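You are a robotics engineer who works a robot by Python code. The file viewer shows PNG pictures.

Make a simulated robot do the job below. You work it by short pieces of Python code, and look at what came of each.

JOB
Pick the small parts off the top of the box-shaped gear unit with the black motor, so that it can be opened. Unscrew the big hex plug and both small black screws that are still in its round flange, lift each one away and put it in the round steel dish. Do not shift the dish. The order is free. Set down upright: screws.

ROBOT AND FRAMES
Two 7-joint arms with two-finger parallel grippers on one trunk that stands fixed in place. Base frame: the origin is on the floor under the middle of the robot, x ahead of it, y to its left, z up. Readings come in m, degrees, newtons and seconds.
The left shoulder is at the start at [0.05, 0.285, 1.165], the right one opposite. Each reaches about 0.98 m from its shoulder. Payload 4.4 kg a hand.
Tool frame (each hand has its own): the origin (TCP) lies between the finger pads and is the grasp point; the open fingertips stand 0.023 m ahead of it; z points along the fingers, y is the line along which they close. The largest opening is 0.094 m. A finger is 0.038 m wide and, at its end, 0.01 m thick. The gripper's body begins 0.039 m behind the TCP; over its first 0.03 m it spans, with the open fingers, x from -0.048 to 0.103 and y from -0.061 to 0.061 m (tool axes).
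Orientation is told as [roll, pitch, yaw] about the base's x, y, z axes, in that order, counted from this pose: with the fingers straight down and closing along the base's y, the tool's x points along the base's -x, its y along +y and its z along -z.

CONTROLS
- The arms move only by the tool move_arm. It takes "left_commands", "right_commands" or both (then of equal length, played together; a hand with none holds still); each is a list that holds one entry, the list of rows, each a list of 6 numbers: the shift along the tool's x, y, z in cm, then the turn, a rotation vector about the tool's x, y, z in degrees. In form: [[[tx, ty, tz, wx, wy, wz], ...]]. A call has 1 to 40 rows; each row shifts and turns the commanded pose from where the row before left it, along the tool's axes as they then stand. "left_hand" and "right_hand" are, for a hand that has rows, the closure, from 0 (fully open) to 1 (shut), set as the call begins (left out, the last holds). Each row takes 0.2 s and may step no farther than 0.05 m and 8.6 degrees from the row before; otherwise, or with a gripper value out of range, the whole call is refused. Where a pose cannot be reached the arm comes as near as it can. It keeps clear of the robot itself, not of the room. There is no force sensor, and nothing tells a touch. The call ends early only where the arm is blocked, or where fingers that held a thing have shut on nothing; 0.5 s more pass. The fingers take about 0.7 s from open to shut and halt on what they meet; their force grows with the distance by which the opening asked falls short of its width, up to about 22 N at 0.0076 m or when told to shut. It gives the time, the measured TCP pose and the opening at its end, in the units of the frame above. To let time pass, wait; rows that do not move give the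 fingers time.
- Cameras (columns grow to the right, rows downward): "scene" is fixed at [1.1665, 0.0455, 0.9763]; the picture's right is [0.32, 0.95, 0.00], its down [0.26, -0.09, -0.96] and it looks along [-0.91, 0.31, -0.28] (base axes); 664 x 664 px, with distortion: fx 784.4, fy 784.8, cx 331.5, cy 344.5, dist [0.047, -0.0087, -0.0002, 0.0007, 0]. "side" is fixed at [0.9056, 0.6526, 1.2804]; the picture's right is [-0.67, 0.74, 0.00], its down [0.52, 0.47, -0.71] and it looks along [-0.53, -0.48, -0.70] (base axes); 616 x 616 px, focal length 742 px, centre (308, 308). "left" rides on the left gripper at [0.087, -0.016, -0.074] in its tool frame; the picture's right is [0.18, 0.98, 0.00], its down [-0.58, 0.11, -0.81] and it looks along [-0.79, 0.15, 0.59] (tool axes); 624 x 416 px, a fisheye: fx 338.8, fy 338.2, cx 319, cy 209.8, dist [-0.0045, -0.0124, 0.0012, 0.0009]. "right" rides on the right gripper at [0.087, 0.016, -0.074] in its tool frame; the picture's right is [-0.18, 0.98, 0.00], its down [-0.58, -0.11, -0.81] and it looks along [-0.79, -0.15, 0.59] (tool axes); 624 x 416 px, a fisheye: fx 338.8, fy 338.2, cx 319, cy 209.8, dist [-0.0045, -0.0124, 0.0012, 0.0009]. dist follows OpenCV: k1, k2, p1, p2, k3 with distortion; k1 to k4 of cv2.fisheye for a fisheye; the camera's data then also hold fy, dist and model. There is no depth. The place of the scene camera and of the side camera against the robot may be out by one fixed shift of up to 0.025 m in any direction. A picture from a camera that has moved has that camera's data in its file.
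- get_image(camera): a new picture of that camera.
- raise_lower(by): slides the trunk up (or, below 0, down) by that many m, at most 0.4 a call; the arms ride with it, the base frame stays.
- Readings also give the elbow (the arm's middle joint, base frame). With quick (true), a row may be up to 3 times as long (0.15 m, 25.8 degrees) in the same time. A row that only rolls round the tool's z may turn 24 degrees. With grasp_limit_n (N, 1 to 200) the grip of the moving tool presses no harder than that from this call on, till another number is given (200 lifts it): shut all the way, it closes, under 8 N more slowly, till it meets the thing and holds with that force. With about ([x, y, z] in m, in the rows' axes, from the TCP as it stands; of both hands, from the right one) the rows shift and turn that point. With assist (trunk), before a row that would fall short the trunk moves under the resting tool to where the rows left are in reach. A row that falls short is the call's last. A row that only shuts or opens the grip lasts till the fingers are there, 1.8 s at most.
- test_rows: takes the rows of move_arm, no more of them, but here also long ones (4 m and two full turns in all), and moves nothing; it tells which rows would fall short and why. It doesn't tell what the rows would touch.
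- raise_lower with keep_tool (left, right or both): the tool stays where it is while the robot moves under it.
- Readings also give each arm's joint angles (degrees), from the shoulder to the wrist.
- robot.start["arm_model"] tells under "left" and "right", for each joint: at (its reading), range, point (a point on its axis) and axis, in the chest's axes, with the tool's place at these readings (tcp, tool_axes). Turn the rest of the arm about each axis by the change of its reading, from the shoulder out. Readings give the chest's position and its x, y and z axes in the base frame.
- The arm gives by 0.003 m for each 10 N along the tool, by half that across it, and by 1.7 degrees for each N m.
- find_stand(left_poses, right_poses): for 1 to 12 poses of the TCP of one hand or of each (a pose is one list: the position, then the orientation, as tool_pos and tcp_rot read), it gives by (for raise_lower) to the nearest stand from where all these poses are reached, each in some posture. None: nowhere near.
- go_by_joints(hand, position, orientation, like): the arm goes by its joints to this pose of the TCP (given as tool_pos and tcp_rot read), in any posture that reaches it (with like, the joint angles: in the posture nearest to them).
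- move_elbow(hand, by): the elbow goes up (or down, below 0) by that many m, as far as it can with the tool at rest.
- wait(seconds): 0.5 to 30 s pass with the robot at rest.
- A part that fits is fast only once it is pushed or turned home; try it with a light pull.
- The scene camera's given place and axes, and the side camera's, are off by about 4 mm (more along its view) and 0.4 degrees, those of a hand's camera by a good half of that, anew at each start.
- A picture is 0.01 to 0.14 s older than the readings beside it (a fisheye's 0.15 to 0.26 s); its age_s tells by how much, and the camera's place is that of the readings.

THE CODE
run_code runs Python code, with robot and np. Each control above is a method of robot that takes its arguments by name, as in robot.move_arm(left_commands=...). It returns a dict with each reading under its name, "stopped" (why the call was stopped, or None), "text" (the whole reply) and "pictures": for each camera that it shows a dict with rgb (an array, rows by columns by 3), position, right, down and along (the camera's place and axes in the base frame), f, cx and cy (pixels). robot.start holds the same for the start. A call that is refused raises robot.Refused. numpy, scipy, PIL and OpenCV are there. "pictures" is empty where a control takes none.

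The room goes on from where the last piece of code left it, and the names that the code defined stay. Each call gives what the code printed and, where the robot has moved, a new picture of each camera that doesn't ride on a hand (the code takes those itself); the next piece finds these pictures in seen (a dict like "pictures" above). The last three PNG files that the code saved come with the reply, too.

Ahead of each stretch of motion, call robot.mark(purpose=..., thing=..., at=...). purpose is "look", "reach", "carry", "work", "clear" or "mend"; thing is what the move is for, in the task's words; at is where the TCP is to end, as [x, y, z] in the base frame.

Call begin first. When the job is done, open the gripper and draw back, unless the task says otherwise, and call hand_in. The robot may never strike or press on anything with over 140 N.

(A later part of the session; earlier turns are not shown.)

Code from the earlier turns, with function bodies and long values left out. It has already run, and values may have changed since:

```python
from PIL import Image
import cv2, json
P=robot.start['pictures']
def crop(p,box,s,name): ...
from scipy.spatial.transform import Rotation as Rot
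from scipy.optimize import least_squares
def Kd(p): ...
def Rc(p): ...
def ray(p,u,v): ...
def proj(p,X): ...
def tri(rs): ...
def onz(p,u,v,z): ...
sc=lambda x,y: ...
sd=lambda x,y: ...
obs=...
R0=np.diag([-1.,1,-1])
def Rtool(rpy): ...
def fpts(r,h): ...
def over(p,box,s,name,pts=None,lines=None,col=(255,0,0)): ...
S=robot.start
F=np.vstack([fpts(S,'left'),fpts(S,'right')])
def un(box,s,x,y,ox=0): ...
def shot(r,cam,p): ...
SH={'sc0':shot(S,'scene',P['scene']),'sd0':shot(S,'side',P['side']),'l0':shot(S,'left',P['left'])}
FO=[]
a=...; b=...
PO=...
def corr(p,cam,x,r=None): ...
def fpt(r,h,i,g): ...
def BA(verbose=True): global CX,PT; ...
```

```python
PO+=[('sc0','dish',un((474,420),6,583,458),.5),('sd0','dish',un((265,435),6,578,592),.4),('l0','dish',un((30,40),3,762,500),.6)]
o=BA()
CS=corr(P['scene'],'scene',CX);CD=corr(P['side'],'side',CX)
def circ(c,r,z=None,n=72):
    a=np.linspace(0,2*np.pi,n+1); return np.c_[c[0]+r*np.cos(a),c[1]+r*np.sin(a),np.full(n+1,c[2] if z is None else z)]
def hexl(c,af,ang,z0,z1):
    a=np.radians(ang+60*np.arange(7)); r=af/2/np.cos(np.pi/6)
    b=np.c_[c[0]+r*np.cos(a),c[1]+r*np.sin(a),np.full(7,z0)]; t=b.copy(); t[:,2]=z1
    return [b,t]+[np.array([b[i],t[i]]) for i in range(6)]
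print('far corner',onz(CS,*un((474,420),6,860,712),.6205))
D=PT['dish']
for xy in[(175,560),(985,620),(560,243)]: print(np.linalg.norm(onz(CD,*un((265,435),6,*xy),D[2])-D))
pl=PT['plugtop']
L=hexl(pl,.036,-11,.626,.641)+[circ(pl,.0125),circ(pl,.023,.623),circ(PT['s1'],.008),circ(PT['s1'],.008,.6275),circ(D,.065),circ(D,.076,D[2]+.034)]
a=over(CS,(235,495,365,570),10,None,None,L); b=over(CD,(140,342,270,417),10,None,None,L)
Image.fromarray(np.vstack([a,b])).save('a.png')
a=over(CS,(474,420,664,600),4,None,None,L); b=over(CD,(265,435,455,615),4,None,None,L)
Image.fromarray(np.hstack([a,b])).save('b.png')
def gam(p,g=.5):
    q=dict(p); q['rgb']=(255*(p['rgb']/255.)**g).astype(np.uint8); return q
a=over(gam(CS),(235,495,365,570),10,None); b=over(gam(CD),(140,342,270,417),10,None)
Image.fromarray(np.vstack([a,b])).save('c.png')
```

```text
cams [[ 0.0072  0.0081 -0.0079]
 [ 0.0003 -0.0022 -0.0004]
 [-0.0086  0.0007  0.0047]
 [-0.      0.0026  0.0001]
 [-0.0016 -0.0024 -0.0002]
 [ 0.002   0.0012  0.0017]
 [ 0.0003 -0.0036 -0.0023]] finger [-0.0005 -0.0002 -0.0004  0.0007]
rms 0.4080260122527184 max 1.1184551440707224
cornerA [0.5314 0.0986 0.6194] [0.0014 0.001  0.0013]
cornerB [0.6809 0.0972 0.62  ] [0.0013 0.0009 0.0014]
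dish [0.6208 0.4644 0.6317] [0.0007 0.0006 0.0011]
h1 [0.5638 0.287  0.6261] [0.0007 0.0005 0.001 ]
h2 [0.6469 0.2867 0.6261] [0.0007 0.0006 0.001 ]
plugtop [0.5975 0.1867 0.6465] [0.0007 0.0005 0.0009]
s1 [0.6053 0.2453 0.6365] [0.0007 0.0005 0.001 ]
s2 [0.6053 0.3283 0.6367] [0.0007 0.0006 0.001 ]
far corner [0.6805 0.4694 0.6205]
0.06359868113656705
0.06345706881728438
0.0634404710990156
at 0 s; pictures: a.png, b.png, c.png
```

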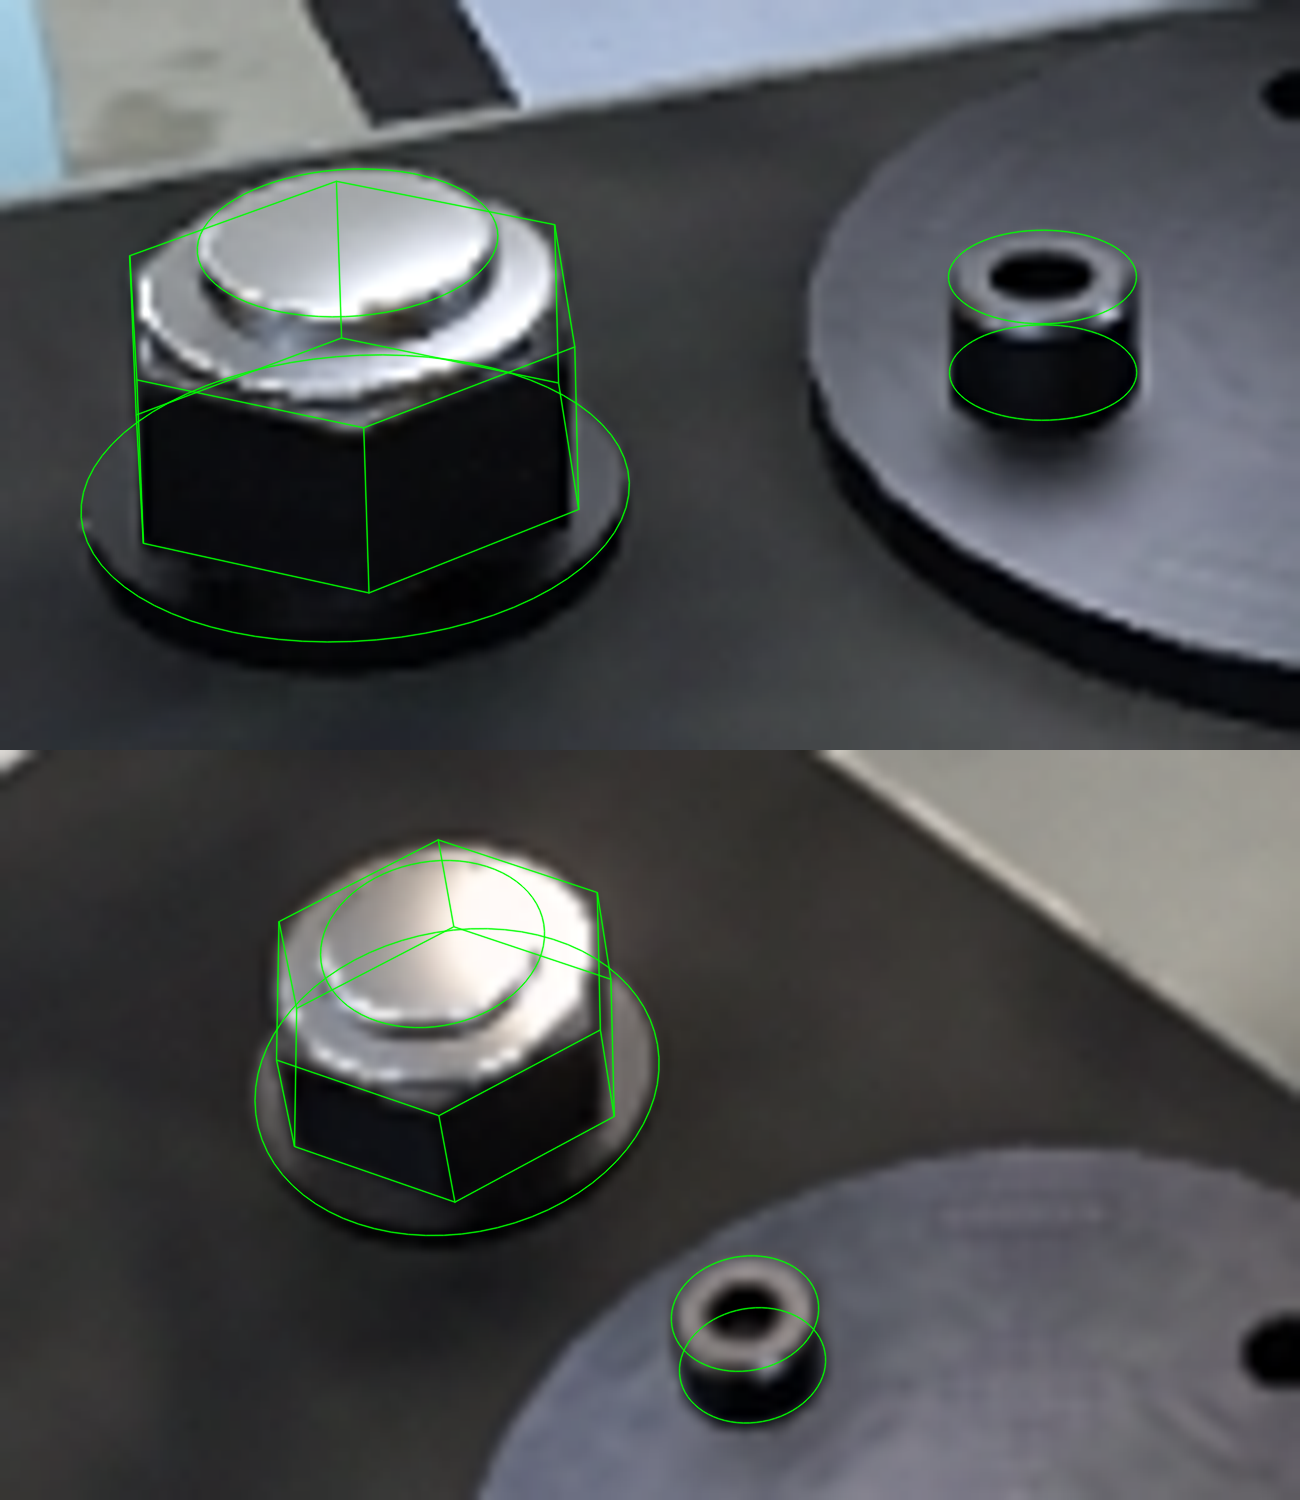

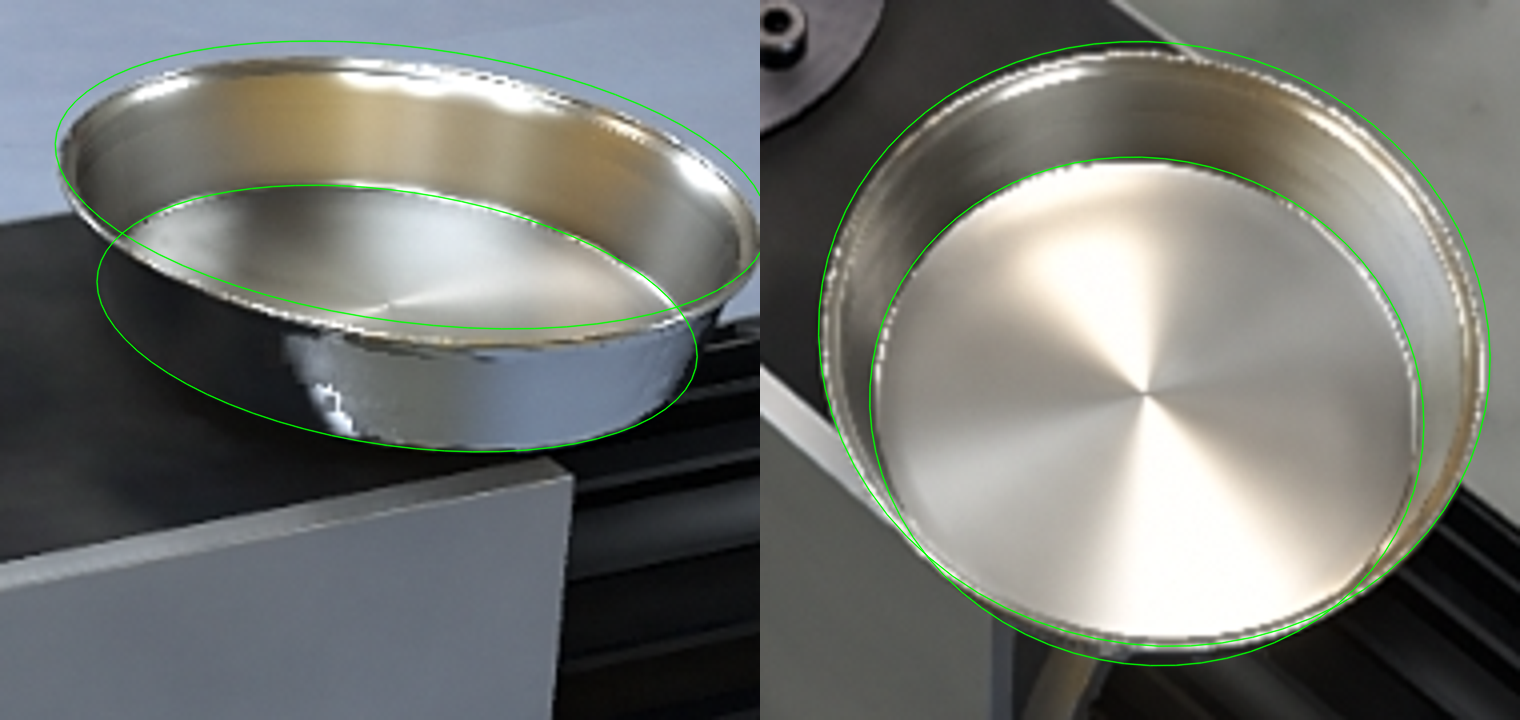

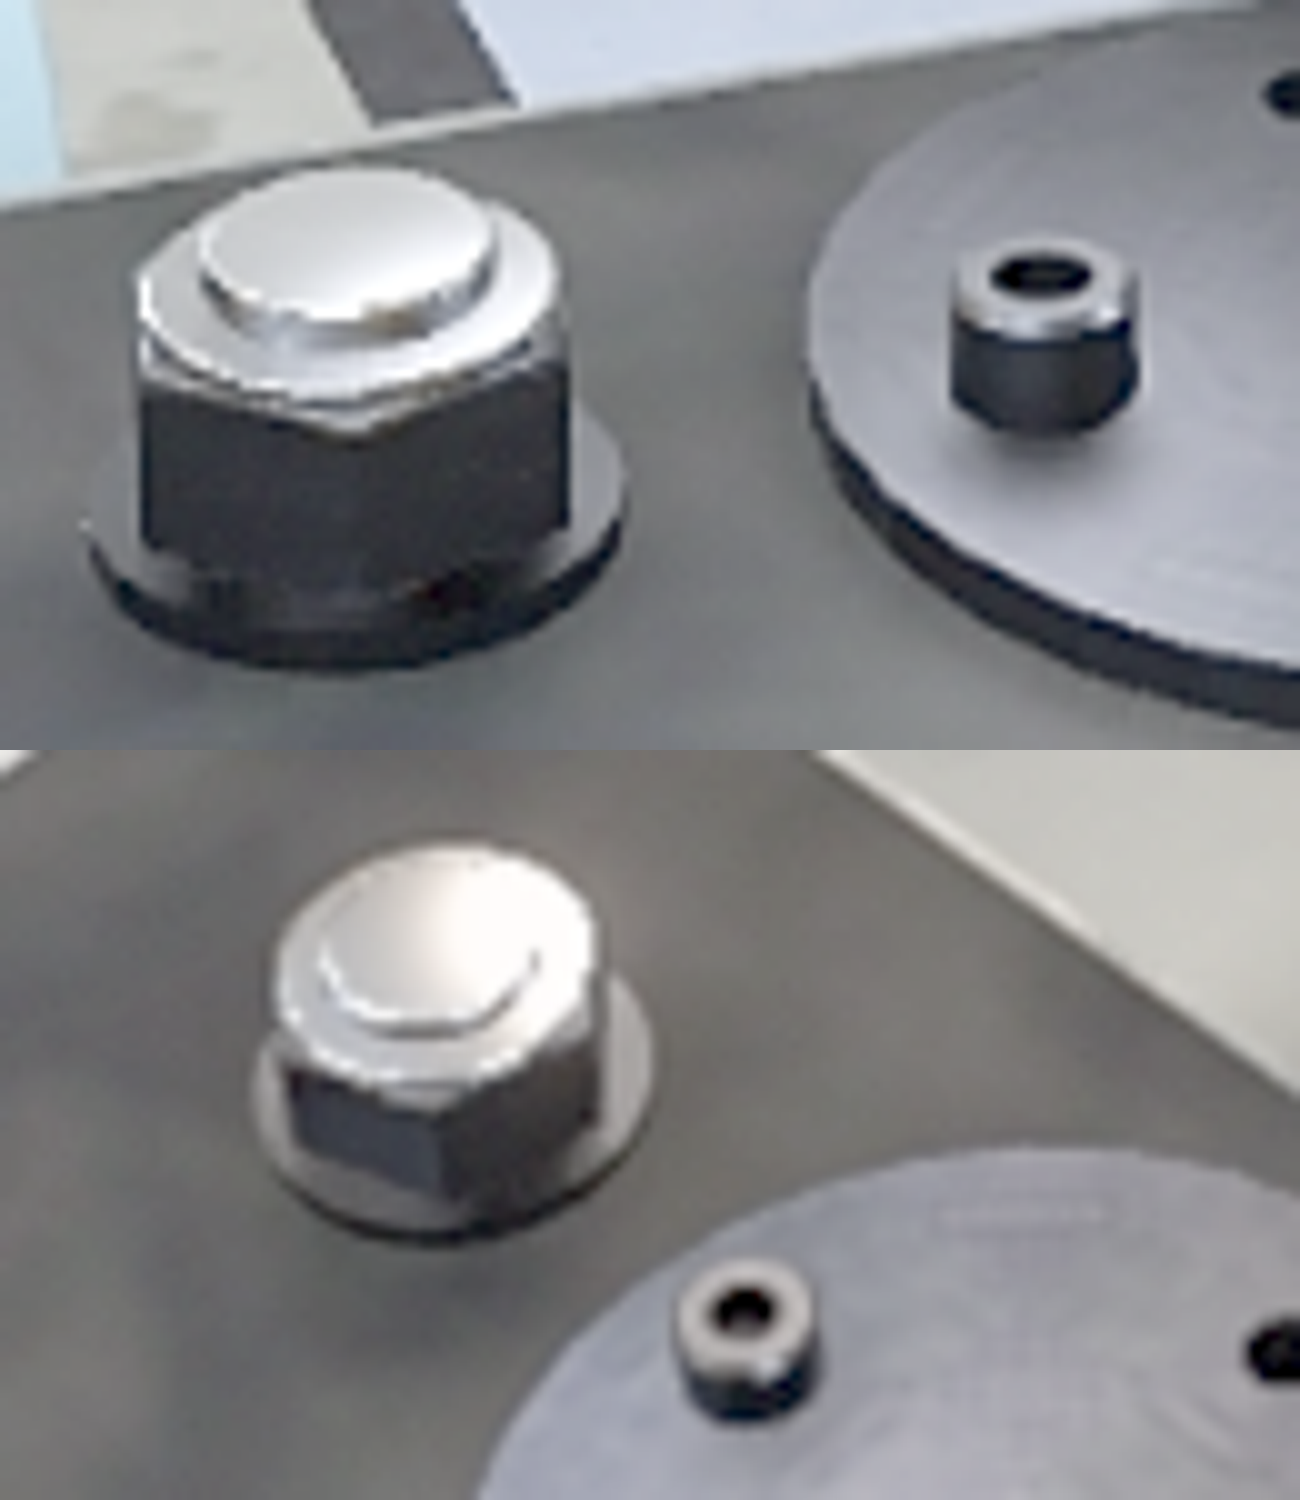

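```python
CL=corr(P['left'],'left',CX,S)
over(gam(CL,.6),(215,150,365,270),8,'a.png',None,[circ(D,.04,.6205)])
cmd={'p':np.array(S['left_tool_pos'],float),'yaw':0.0}
def rows_to(wps,p0=None,y0=None):
    # wps: list of (pos, yaw) absolute, one per row
    p=np.array(cmd['p'] if p0 is None else p0,float); y=cmd['yaw'] if y0 is None else y0; out=[]
    for q,yy in wps:
        d=Rtool([0,0,y]).T@(np.array(q)-p)*100
        out.append([float(d[0]),float(d[1]),float(d[2]),0.,0.,float(-(yy-y))]); p=np.array(q,float);y=yy
    return out
g=np.array([pl[0],pl[1],.651])
for y0 in(-133,-193):
    w=[(np.array([.5,.3,.8]),y0*.6),(g+[0,0,.06],y0),(g,y0)]+[(g,y0+20*i) for i in range(1,19)]
    r=robot.test_rows(left_commands=[rows_to(w)]); print(y0,r['text'])
print(r.keys())
```

```text
-133 left hand would fall short: row 18, 19, 20, 21 (row 18: the arm would meet the robot's body; short by 0.0 m and 8.0 degrees; another posture of the arm reaches the last pose; with assist the robot looks for a place from which the rows are in reach)
-193 left hand would fall short: row 21 (row 21: the arm would meet the robot's body; short by 0.0 m and 8.0 degrees; another posture of the arm reaches the last pose; with assist the robot looks for a place from which the rows are in reach)
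dict_keys(['stopped', 'text', 'left hand would fall short', 'pictures'])
at 0 s; pictures: scene, side, a.png
```

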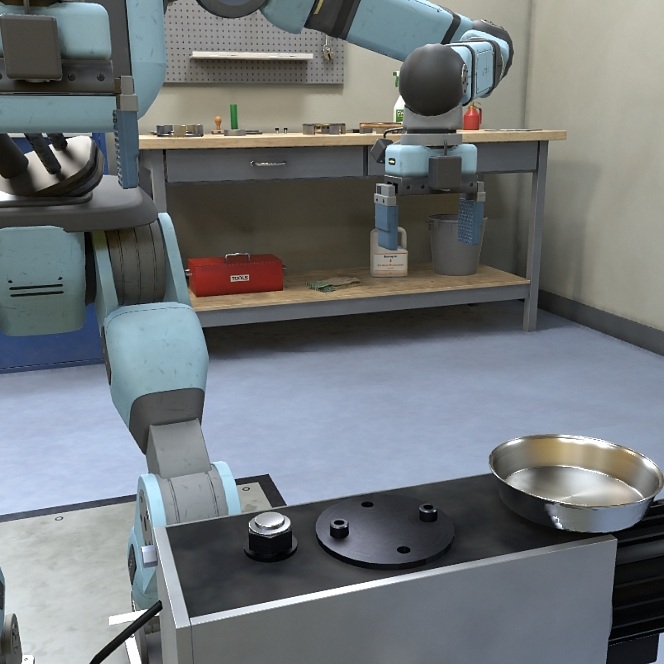

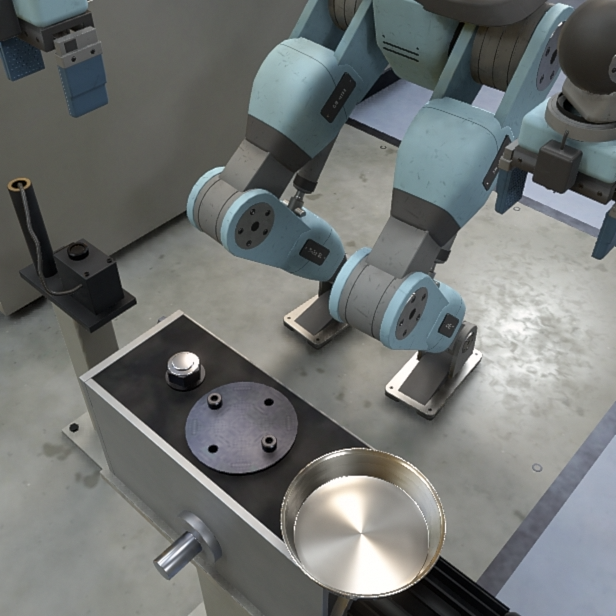

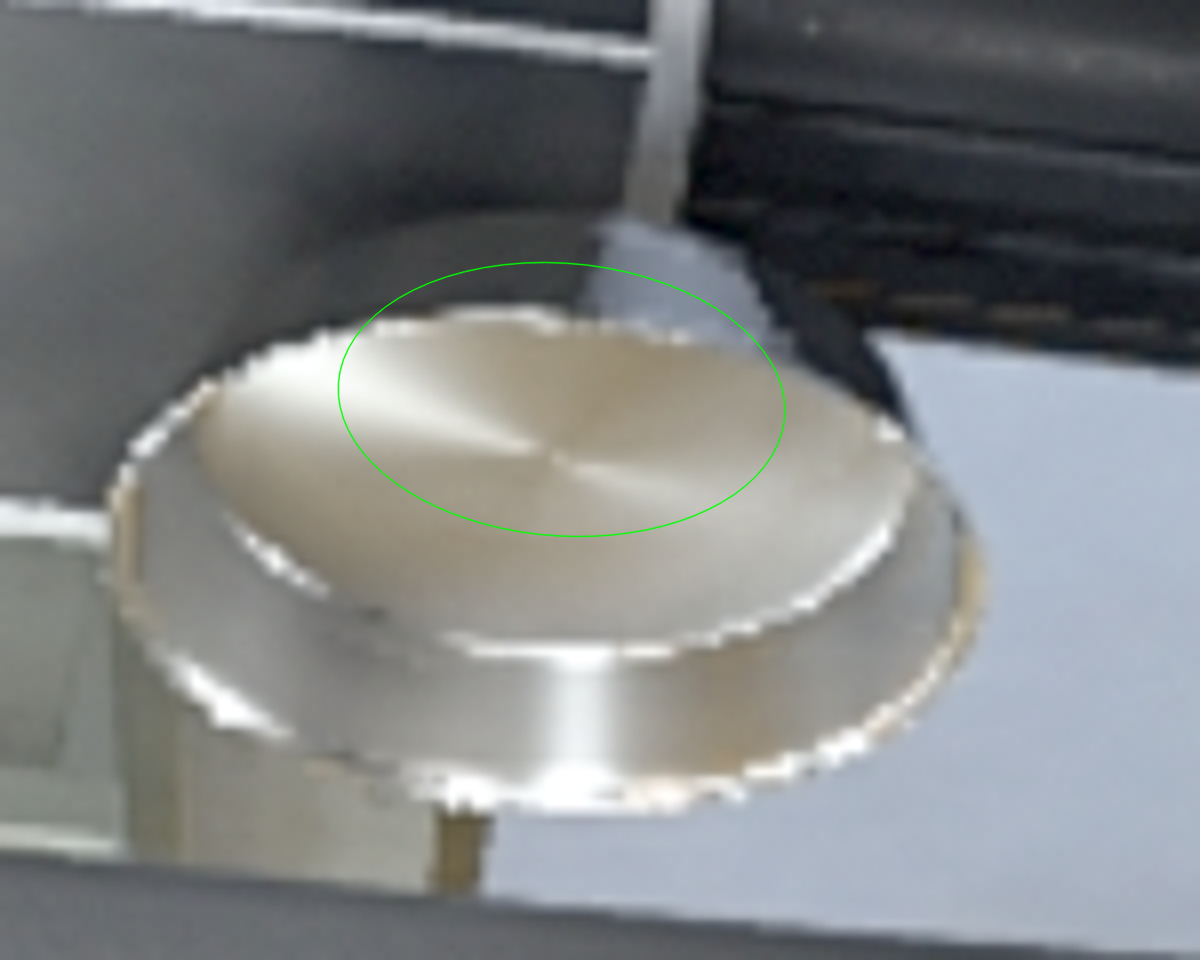

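```python
def prof(n,ramp=3):
    v=np.array([min(1,(i+.7)/ramp,(n-i-.3)/ramp) for i in range(n)]); return np.cumsum(v)/v.sum()
def st(r):
    print('t',r['time'],'pos',r['left_tool_pos'],'rot',r['left_tcp_rot'],'w',r['left_grip_width'],'q',r['left_joint angles'],'stop',r['stopped'],'| cmd',cmd['p'],round(cmd['yaw'],1),'chest z',r['chest position'][2])
def go(wps,hand=None,**kw):
    global last
    rows=rows_to(wps)
    if hand is not None: kw['left_hand']=float(hand)
    r=robot.move_arm(left_commands=[rows],**kw)
    cmd['p']=np.array(wps[-1][0],float);cmd['yaw']=float(wps[-1][1]); last=r; st(r); return r
def bez(ctrl,s):
    c=np.array(ctrl,float); t=np.linspace(0,1,400)[:,None]; from math import comb
    n=len(c)-1; B=sum(comb(n,i)*t**i*(1-t)**(n-i)*c[i] for i in range(n+1))
    L=np.r_[0,np.cumsum(np.linalg.norm(np.diff(B,axis=0),axis=1))]
    return np.array([np.interp(s*L[-1],L,B[:,k]) for k in range(3)]).T
def path(ctrl,yaw,n,ramp=3):
    s=prof(n,ramp); pts=bez([cmd['p']]+list(ctrl),s)
    return [(pts[i],cmd['yaw']+(yaw-cmd['yaw'])*s[i]) for i in range(n)]
clo=lambda w:1-w/.094
def snap(tag):
    out={}
    for c,k in(('left','l'),('scene','sc'),('side','sd')):
        p=robot.get_image(camera=c)['pictures'][c]; SH[k+tag]=shot(last,c,p); out[c]=corr(p,c,CX,last)
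    return out
hov=np.array([pl[0],pl[1],.695])
w=path([[.52,.26,.80],hov],-193,26)
print(np.abs(np.array(rows_to(w))).max(0), robot.test_rows(left_commands=[rows_to(w)])['text'])
robot.mark(purpose='reach',thing='big hex plug',at=[float(pl[0]),float(pl[1]),.651])
r=go(w,clo(.058))
print(r['text'])
C=snap('1')
L=hexl(pl,.0355,-13,.626,.641)
over(C['left'],(0,0,624,416),2,'a.png',np.array([PT[k] for k in sorted(PT)]),L); print(sorted(PT))
```

```text
[1.7347 1.6038 1.0772 0.     0.     8.2479] every row is in reach
t 5.7 pos [0.5979, 0.1882, 0.6939] rot [0.0, -0.1, 166.9] w 0.0582 q [46.9, 29.8, -68.9, 84.1, 54.0, -83.5, -143.8] stop None | cmd [0.5975 0.1867 0.695 ] -193.0 chest z 1.1654
time: 5.7
left_tool_pos: [0.5979, 0.1882, 0.6939]
left_tcp_rot: [0.0, -0.1, 166.9]
left_grip_width: 0.0582
left_joint angles: [46.9, 29.8, -68.9, 84.1, 54.0, -83.5, -143.8]
left_elbow: [0.3286, 0.4776, 0.9151]
right_tool_pos: [0.5879, 0.0418, 0.9448]
right_tcp_rot: [0.0, 0.0, 0.0]
right_grip_width: 0.094
right_joint angles: [82.7, 9.9, -88.6, 84.6, -97.2, 89.5, -105.2]
right_elbow: [0.4641, -0.336, 1.1117]
left joints allow a turn about the tool's z of: [30.0, -260.0]
trunk travel left (down, up): [-0.244, 0.319]
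chest position: [-0.0002, 0.0004, 1.1654]
chest axes: [[1.0, 0.0, 0.0], [0.0, 1.0, -0.0001], [0.0, 0.0001, 1.0]]
['cornerA', 'cornerB', 'dish', 'h1', 'h2', 'plugtop', 's1', 's2']
at 6 s; pictures: scene, side, a.png
```

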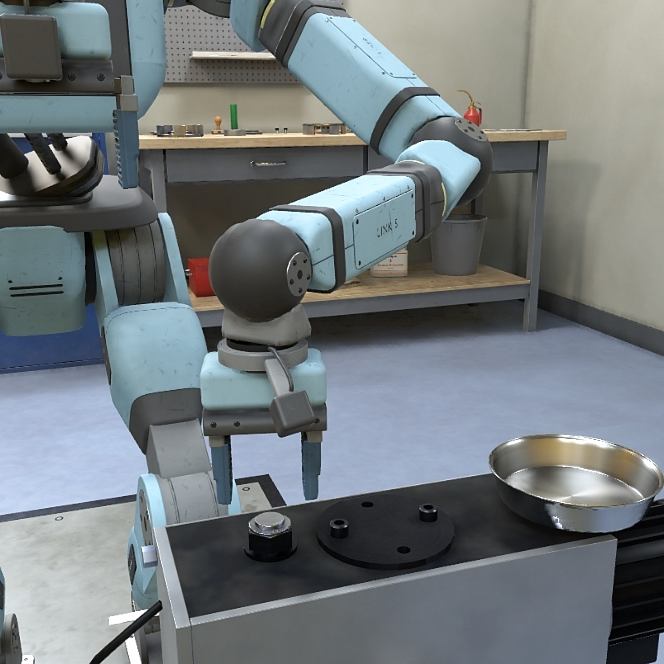

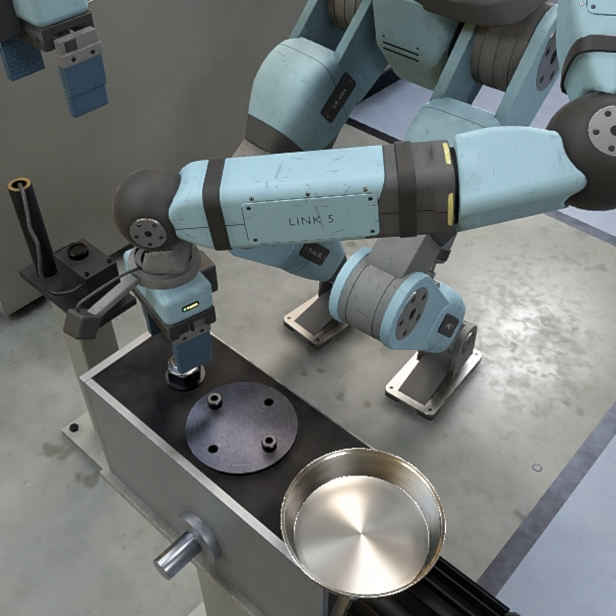

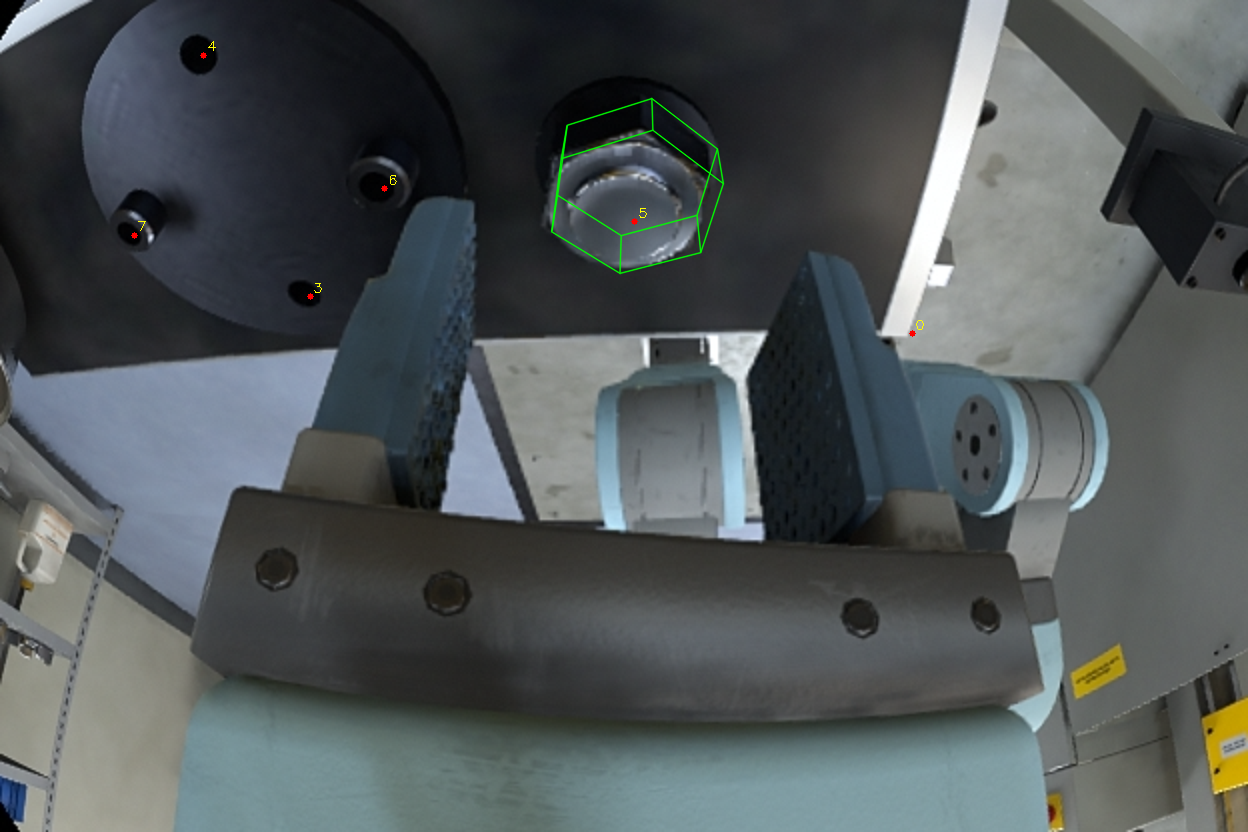

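```python
over(gam(C['left'],.6),(40,10,230,170),7,'a.png')
over(gam(C['left'],.6),(200,25,440,200),6,'b.png')
Fp=np.array([fpt(last,'left',i,CX[21:25]) for i in range(8)])
a=over(gam(C['scene'],.7),(200,450,330,520),10,None,Fp); b=over(gam(C['side'],.7),(120,315,250,385),10,None,Fp)
Image.fromarray(np.vstack([a,b])).save('c.png')
p=SH['l1']['p'];print(p['position'],Rtool(last['left_tcp_rot']).T@(p['position']-np.array(last['left_tool_pos'])),Rc(p)@Rtool(last['left_tcp_rot']))
p=P['left'];print(p['position'],Rtool(S['left_tcp_rot']).T@(p['position']-np.array(S['left_tool_pos'])),Rc(p)@Rtool(S['left_tcp_rot']))
```

```text
[0.6862 0.1833 0.7674] [ 0.087  -0.0152 -0.0737] [[ 0.1819  0.9834  0.0001]
 [-0.5814  0.1076 -0.8065]
 [-0.793   0.1467  0.5913]]
[0.2386 0.4406 0.9161] [ 0.0863 -0.0154 -0.0728] [[ 0.1827  0.9831  0.0004]
 [-0.5811  0.1082 -0.8067]
 [-0.7931  0.1471  0.5911]]
at 6 s; pictures: a.png, b.png, c.png
```

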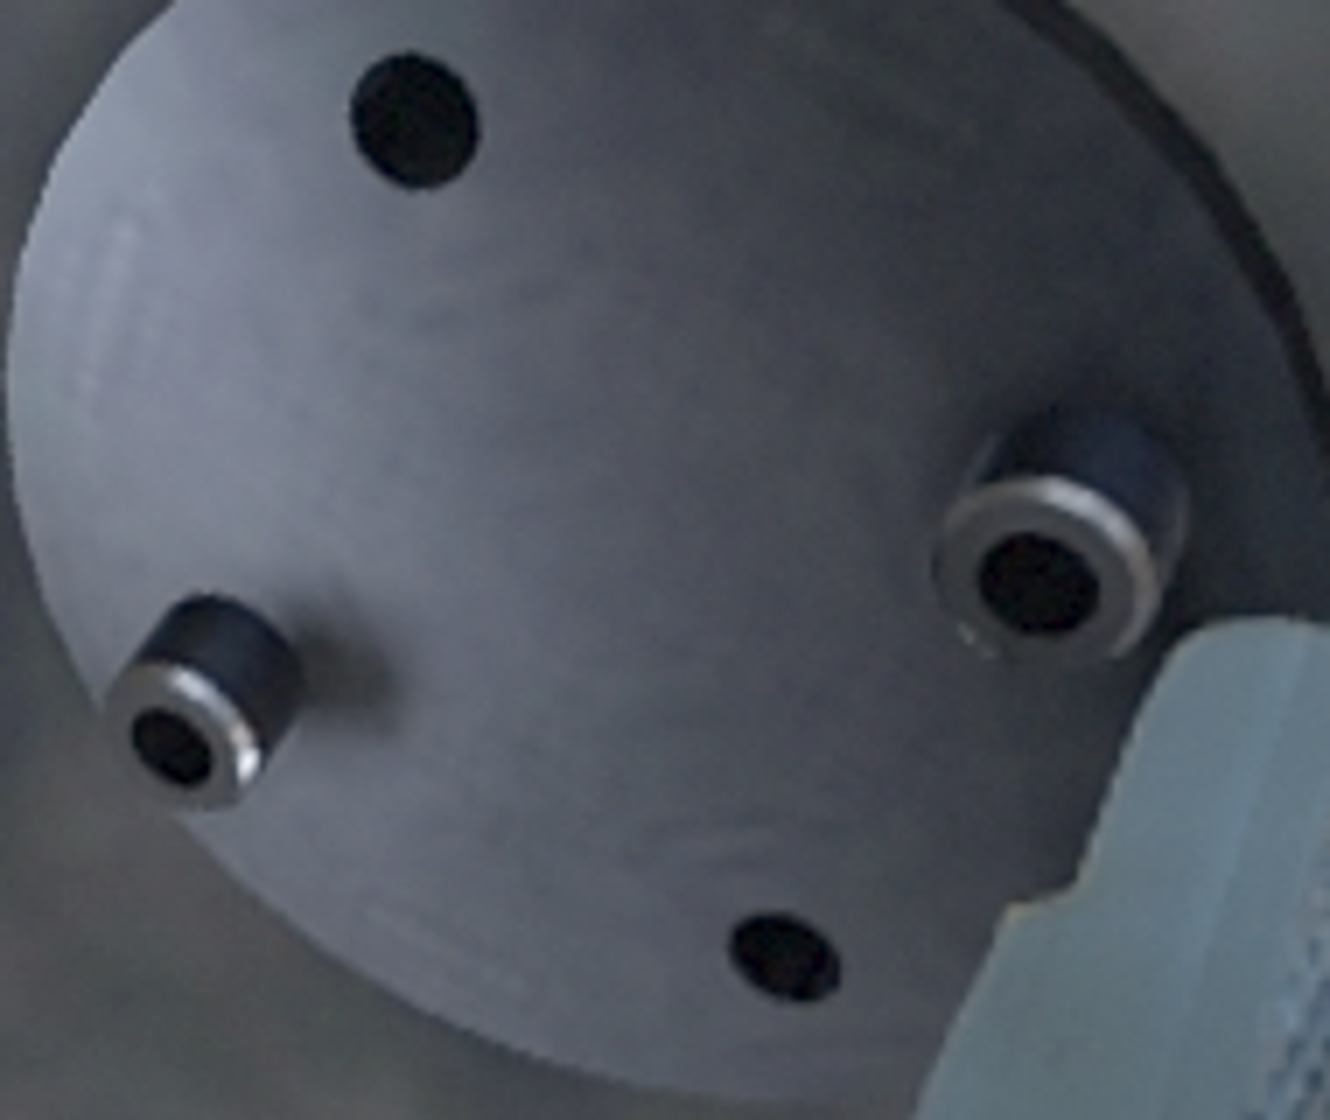

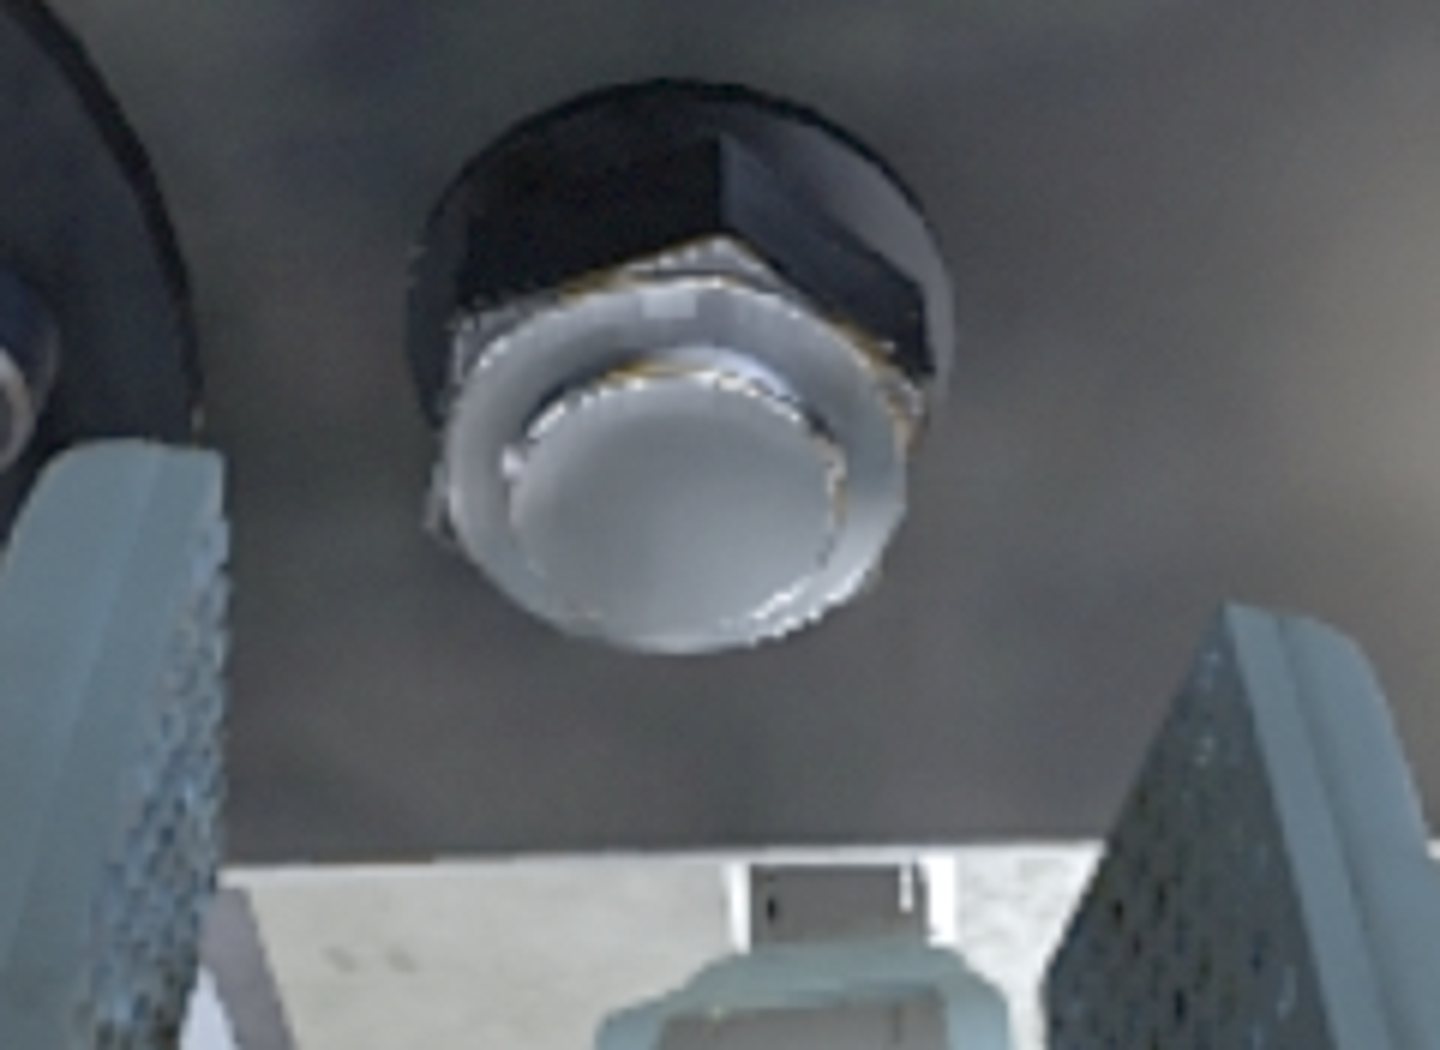

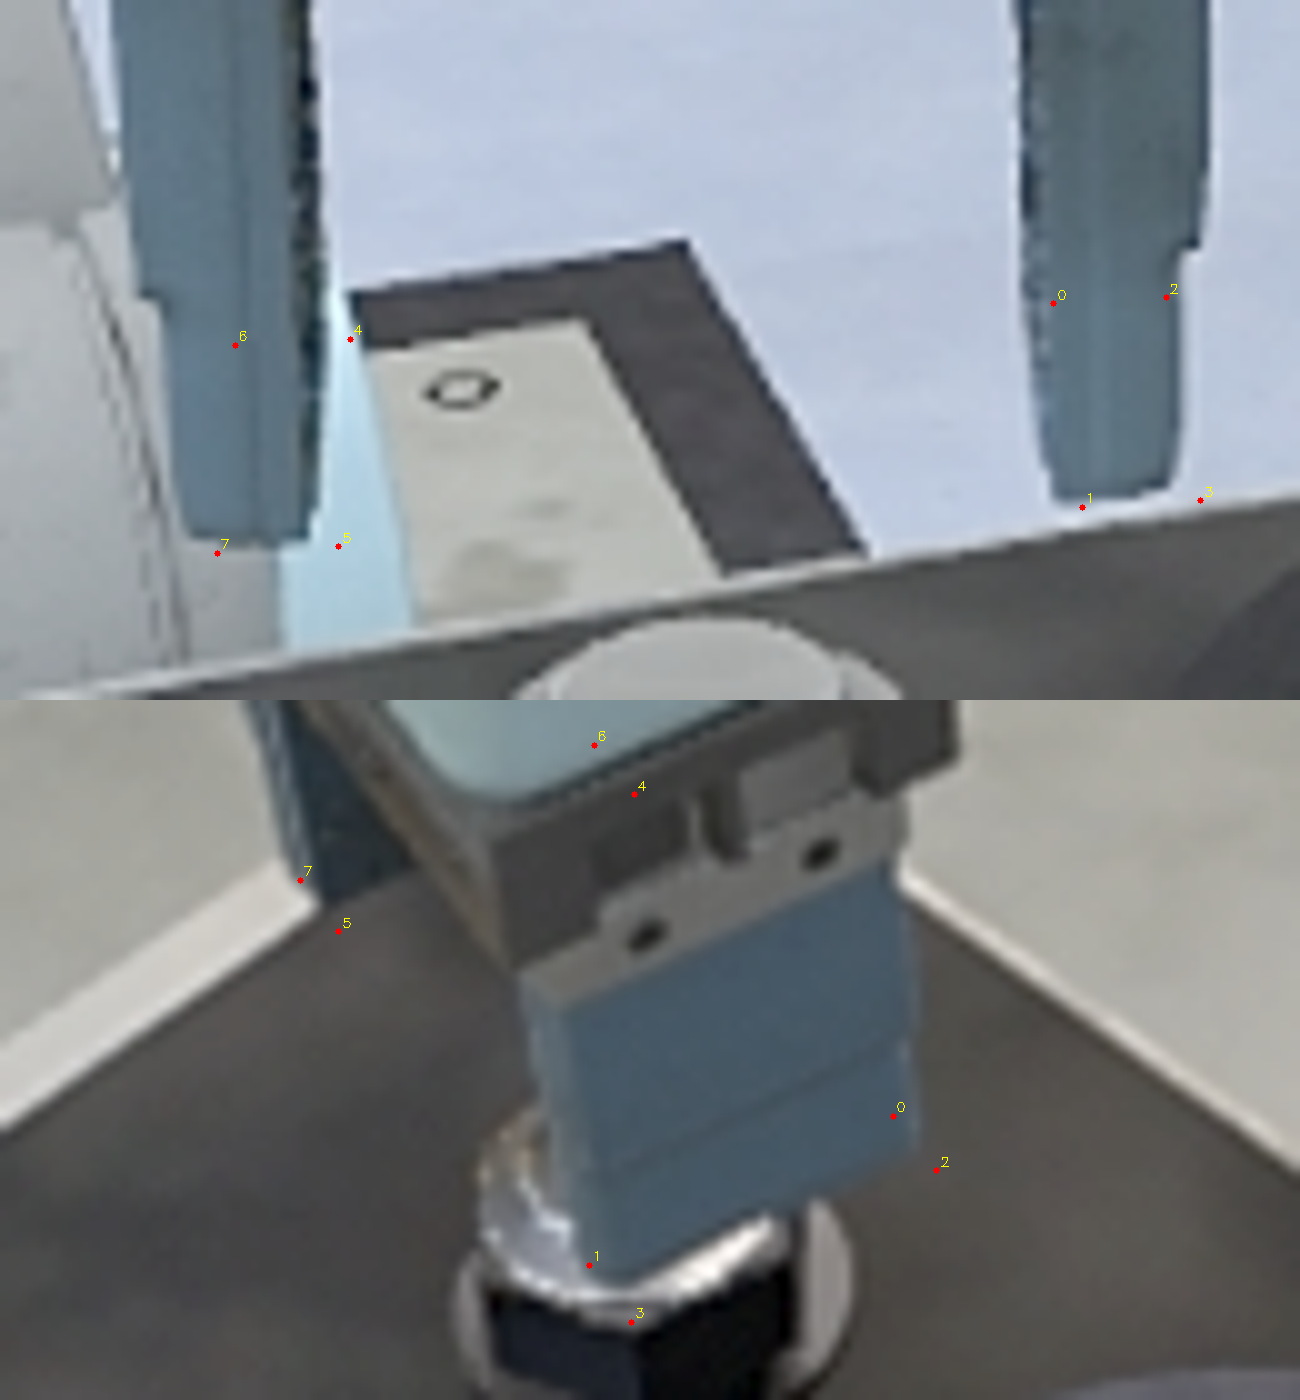

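```python
for n,xy in {'h2':(415,121),'h1':(784,956),'s1':(1039,583),'s2':(171,747)}.items(): PO.append(('l1',n,un((40,10),7,*xy),.5))
PO.append(('l1','plugtop',un((200,25),6,673,515),1.0))
for i,xy in {1:(222,451),5:(1226,601)}.items(): FO.append(('l1','left',i,un((200,25),6,*xy)))
for i,xy in {5:(309,543),7:(186,547),1:(1054,505),3:(1174,495)}.items(): FO.append(('sc1','left',i,un((200,450),10,*xy)))
for i,xy in {5:(321,208),3:(614,598),2:(921,452)}.items(): FO.append(('sd1','left',i,un((120,315),10,*xy)))
import re
def BA(verbose=True):
    global CX,PT,OFF
    names=sorted({o[1] for o in PO})
    tg=lambda s:re.sub('^(sc|sd|l)','',s)
    keys=sorted({(tg(o[0]),o[1]) for o in FO}|{(tg(o[0]),'left') for o in PO if SH[o[0]]['cam']=='left'})
    X0=[tri([ray(SH[o[0]]['p'],*o[2]) for o in PO if o[1]==n])[0] for n in names]
    sig=np.r_[[.015]*3,[.003]*3,[.005]*3,[.003]*3,[.005]*3,[.002]*3,[.003]*3,[.001,.0007,.001,.0005]]
    k0=25+3*len(names); so=np.repeat([.0015 if k[0]=='0' else .0005 for k in keys],3)
    used={o[0] for o in FO}|{o[0] for o in PO}
    def f(x):
        res=list(x[:25]/sig)+list(x[k0:]/so); off={k:x[k0+3*i:k0+3*i+3] for i,k in enumerate(keys)}
        C={}
        for k in used:
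            s=SH[k]; C[k]=corr(rigid(s['p'],s['r']) if s['cam']=='left' else s['p'],s['cam'],x,s['r'])
            if s['cam']=='left': C[k]['position']=C[k]['position']+off[(tg(k),'left')]
        for s,h,i,uv in FO: res+=list((proj(C[s],fpt(SH[s]['r'],h,i,x[21:25])+off[(tg(s),h)])[0]-uv)/(1.2 if SH[s]['cam']=='left' else .6))
        for s,n,uv,w in PO:
            j=25+3*names.index(n); res+=list((proj(C[s],x[j:j+3])[0]-uv)/w)
        return np.array(res)
    o=least_squares(f,np.r_[np.zeros(25),np.ravel(X0),np.zeros(3*len(keys))],x_scale=.001)
    CX=o.x[:25]; cov=np.linalg.inv(o.jac.T@o.jac); sdv=np.sqrt(np.diag(cov))
    PT={n:o.x[25+3*i:28+3*i] for i,n in enumerate(names)}; OFF={k:o.x[k0+3*i:k0+3*i+3] for i,k in enumerate(keys)}
    if verbose:
        print('cams',CX[:21].reshape(-1,3),'finger',CX[21:25]); print('rms',np.sqrt(np.mean(o.fun[25:]**2)),'max',np.abs(o.fun[25:]).max(),OFF)
        for i,n in enumerate(names): print(n,PT[n],sdv[25+3*i:28+3*i])
    return o
MC=Rot.from_matrix(np.array([[0.1823,0.9832,0.0002],[-0.5812,0.1079,-0.8066],[-0.793,0.1469,0.5912]])).as_matrix()
def rigid(p,r):
    R=Rtool(r['left_tcp_rot']); q=dict(p); q['position']=np.array(r['left_tool_pos'])+R@np.array([.0867,-.0157,-.0736])
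    q['right'],q['down'],q['along']=MC@R.T
    return q
def snap(tag):
    out={}
    for c,k in(('left','l'),('scene','sc'),('side','sd')):
        p=robot.get_image(camera=c)['pictures'][c]; SH[k+tag]=shot(last,c,p); out[c]=corr(rigid(p,last) if c=='left' else p,c,CX,last)
    p=SH['l'+tag]['p']; print('tcp by cam pose',p['position']-(Rc(p).T@MC)@np.array([.0867,-.0157,-.0736]))
    return out
o=BA()
pl=PT['plugtop']
CL=corr(rigid(SH['l1']['p'],last),'left',CX,last); CL['position']=CL['position']+OFF[('1','left')]
over(gam(CL,.6),(200,25,440,200),6,'b.png',np.array([pl]),hexl(pl,.0355,-13,pl[2]-.0205,pl[2]-.0055)+[circ(pl,.0125),circ(pl,.0225,pl[2]-.0235)])
```

```text
cams [[ 0.0056  0.0087 -0.0097]
 [-0.0002 -0.0025 -0.0005]
 [-0.0057  0.0006  0.0027]
 [ 0.0004  0.0028  0.0002]
 [-0.001  -0.0026  0.0007]
 [ 0.0016  0.0012  0.0021]
 [ 0.0007 -0.0026 -0.0041]] finger [-0.0005 -0.0003 -0.0006  0.0007]
rms 0.4589715942354171 max 1.2102442244773932 {('0', 'left'): array([ 0.001 ,  0.0014, -0.0004]), ('0', 'right'): array([-0.0003,  0.0015, -0.0018]), ('1', 'left'): array([-0.0001, -0.0003,  0.0003])}
cornerA [0.5321 0.1011 0.6192] [0.0014 0.001  0.0014]
cornerB [0.681  0.0995 0.6197] [0.0013 0.0009 0.0014]
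dish [0.6208 0.4661 0.6317] [0.0008 0.0009 0.0011]
h1 [0.5641 0.2889 0.6256] [0.0007 0.0006 0.001 ]
h2 [0.6467 0.2885 0.6256] [0.0006 0.0006 0.0009]
plugtop [0.5975 0.1889 0.6461] [0.0007 0.0005 0.0009]
s1 [0.6053 0.2472 0.6361] [0.0006 0.0005 0.0009]
s2 [0.6054 0.3301 0.6364] [0.0007 0.0007 0.0009]
at 6 s; pictures: b.png
```

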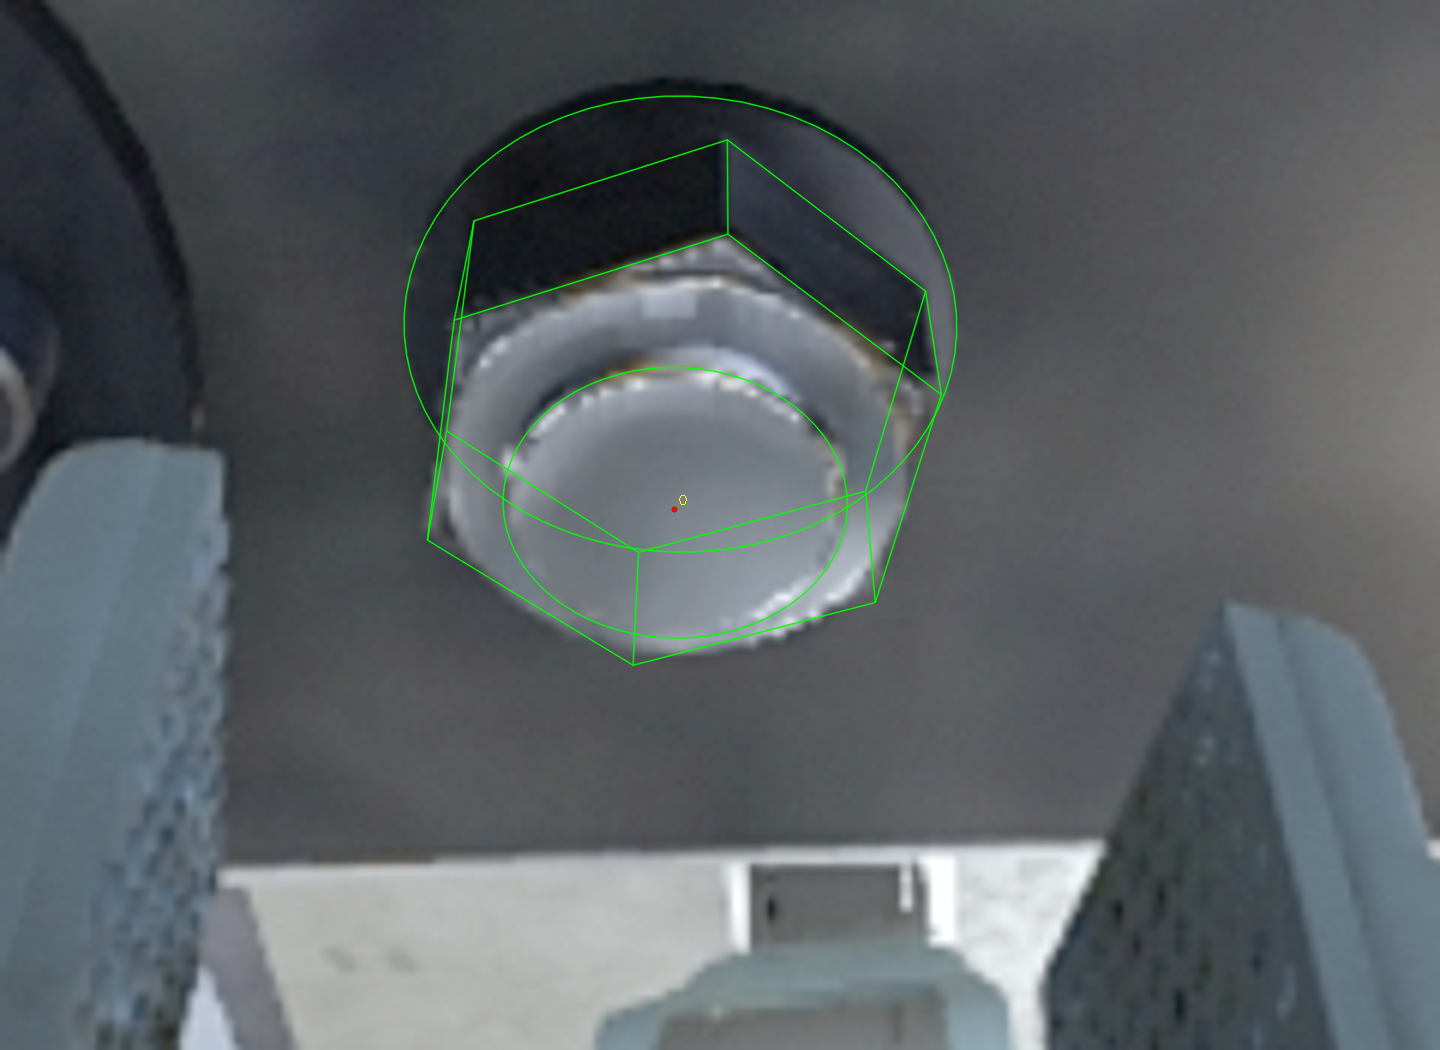

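```python
cmd['p']=np.array([.5978,.1879,.6942]);cmd['yaw']=-193.05
g=np.array([pl[0],pl[1],.650])
robot.mark(purpose='reach',thing='big hex plug',at=g.tolist())
r=go(path([g],-193,5,2))
C=snap('2')
Fp=np.array([fpt(last,'left',i,CX[21:25]) for i in range(8)])
HL=hexl(pl,.0355,-13,pl[2]-.0205,pl[2]-.0055)
over(gam(C['scene'],.7),(200,490,340,580),8,'a.png',Fp,HL)
if r['stopped'] is None and np.linalg.norm(np.array(r['left_tool_pos'])-g)<.002:
    r=go([(g,-193)],1.0)
    C=snap('3')
    over(gam(C['left'],.7),(150,40,480,300),4,'b.png',None,HL)
```

```text
t 7.0 pos [0.5975, 0.1876, 0.6501] rot [0.0, -0.1, 167.0] w 0.0582 q [44.8, 28.0, -70.1, 79.0, 52.3, -79.1, -145.5] stop None | cmd [0.5975 0.1889 0.65  ] -193.0 chest z 1.1654
tcp by cam pose [0.5965 0.1872 0.6495]
t 7.8 pos [0.5976, 0.188, 0.65] rot [-0.1, -0.1, 167.0] w 0.0349 q [44.8, 28.0, -70.1, 79.0, 52.3, -79.1, -145.4] stop None | cmd [0.5975 0.1889 0.65  ] -193.0 chest z 1.1654
tcp by cam pose [0.5964 0.1878 0.6494]
at 8 s; pictures: scene, side, a.png, b.png
```

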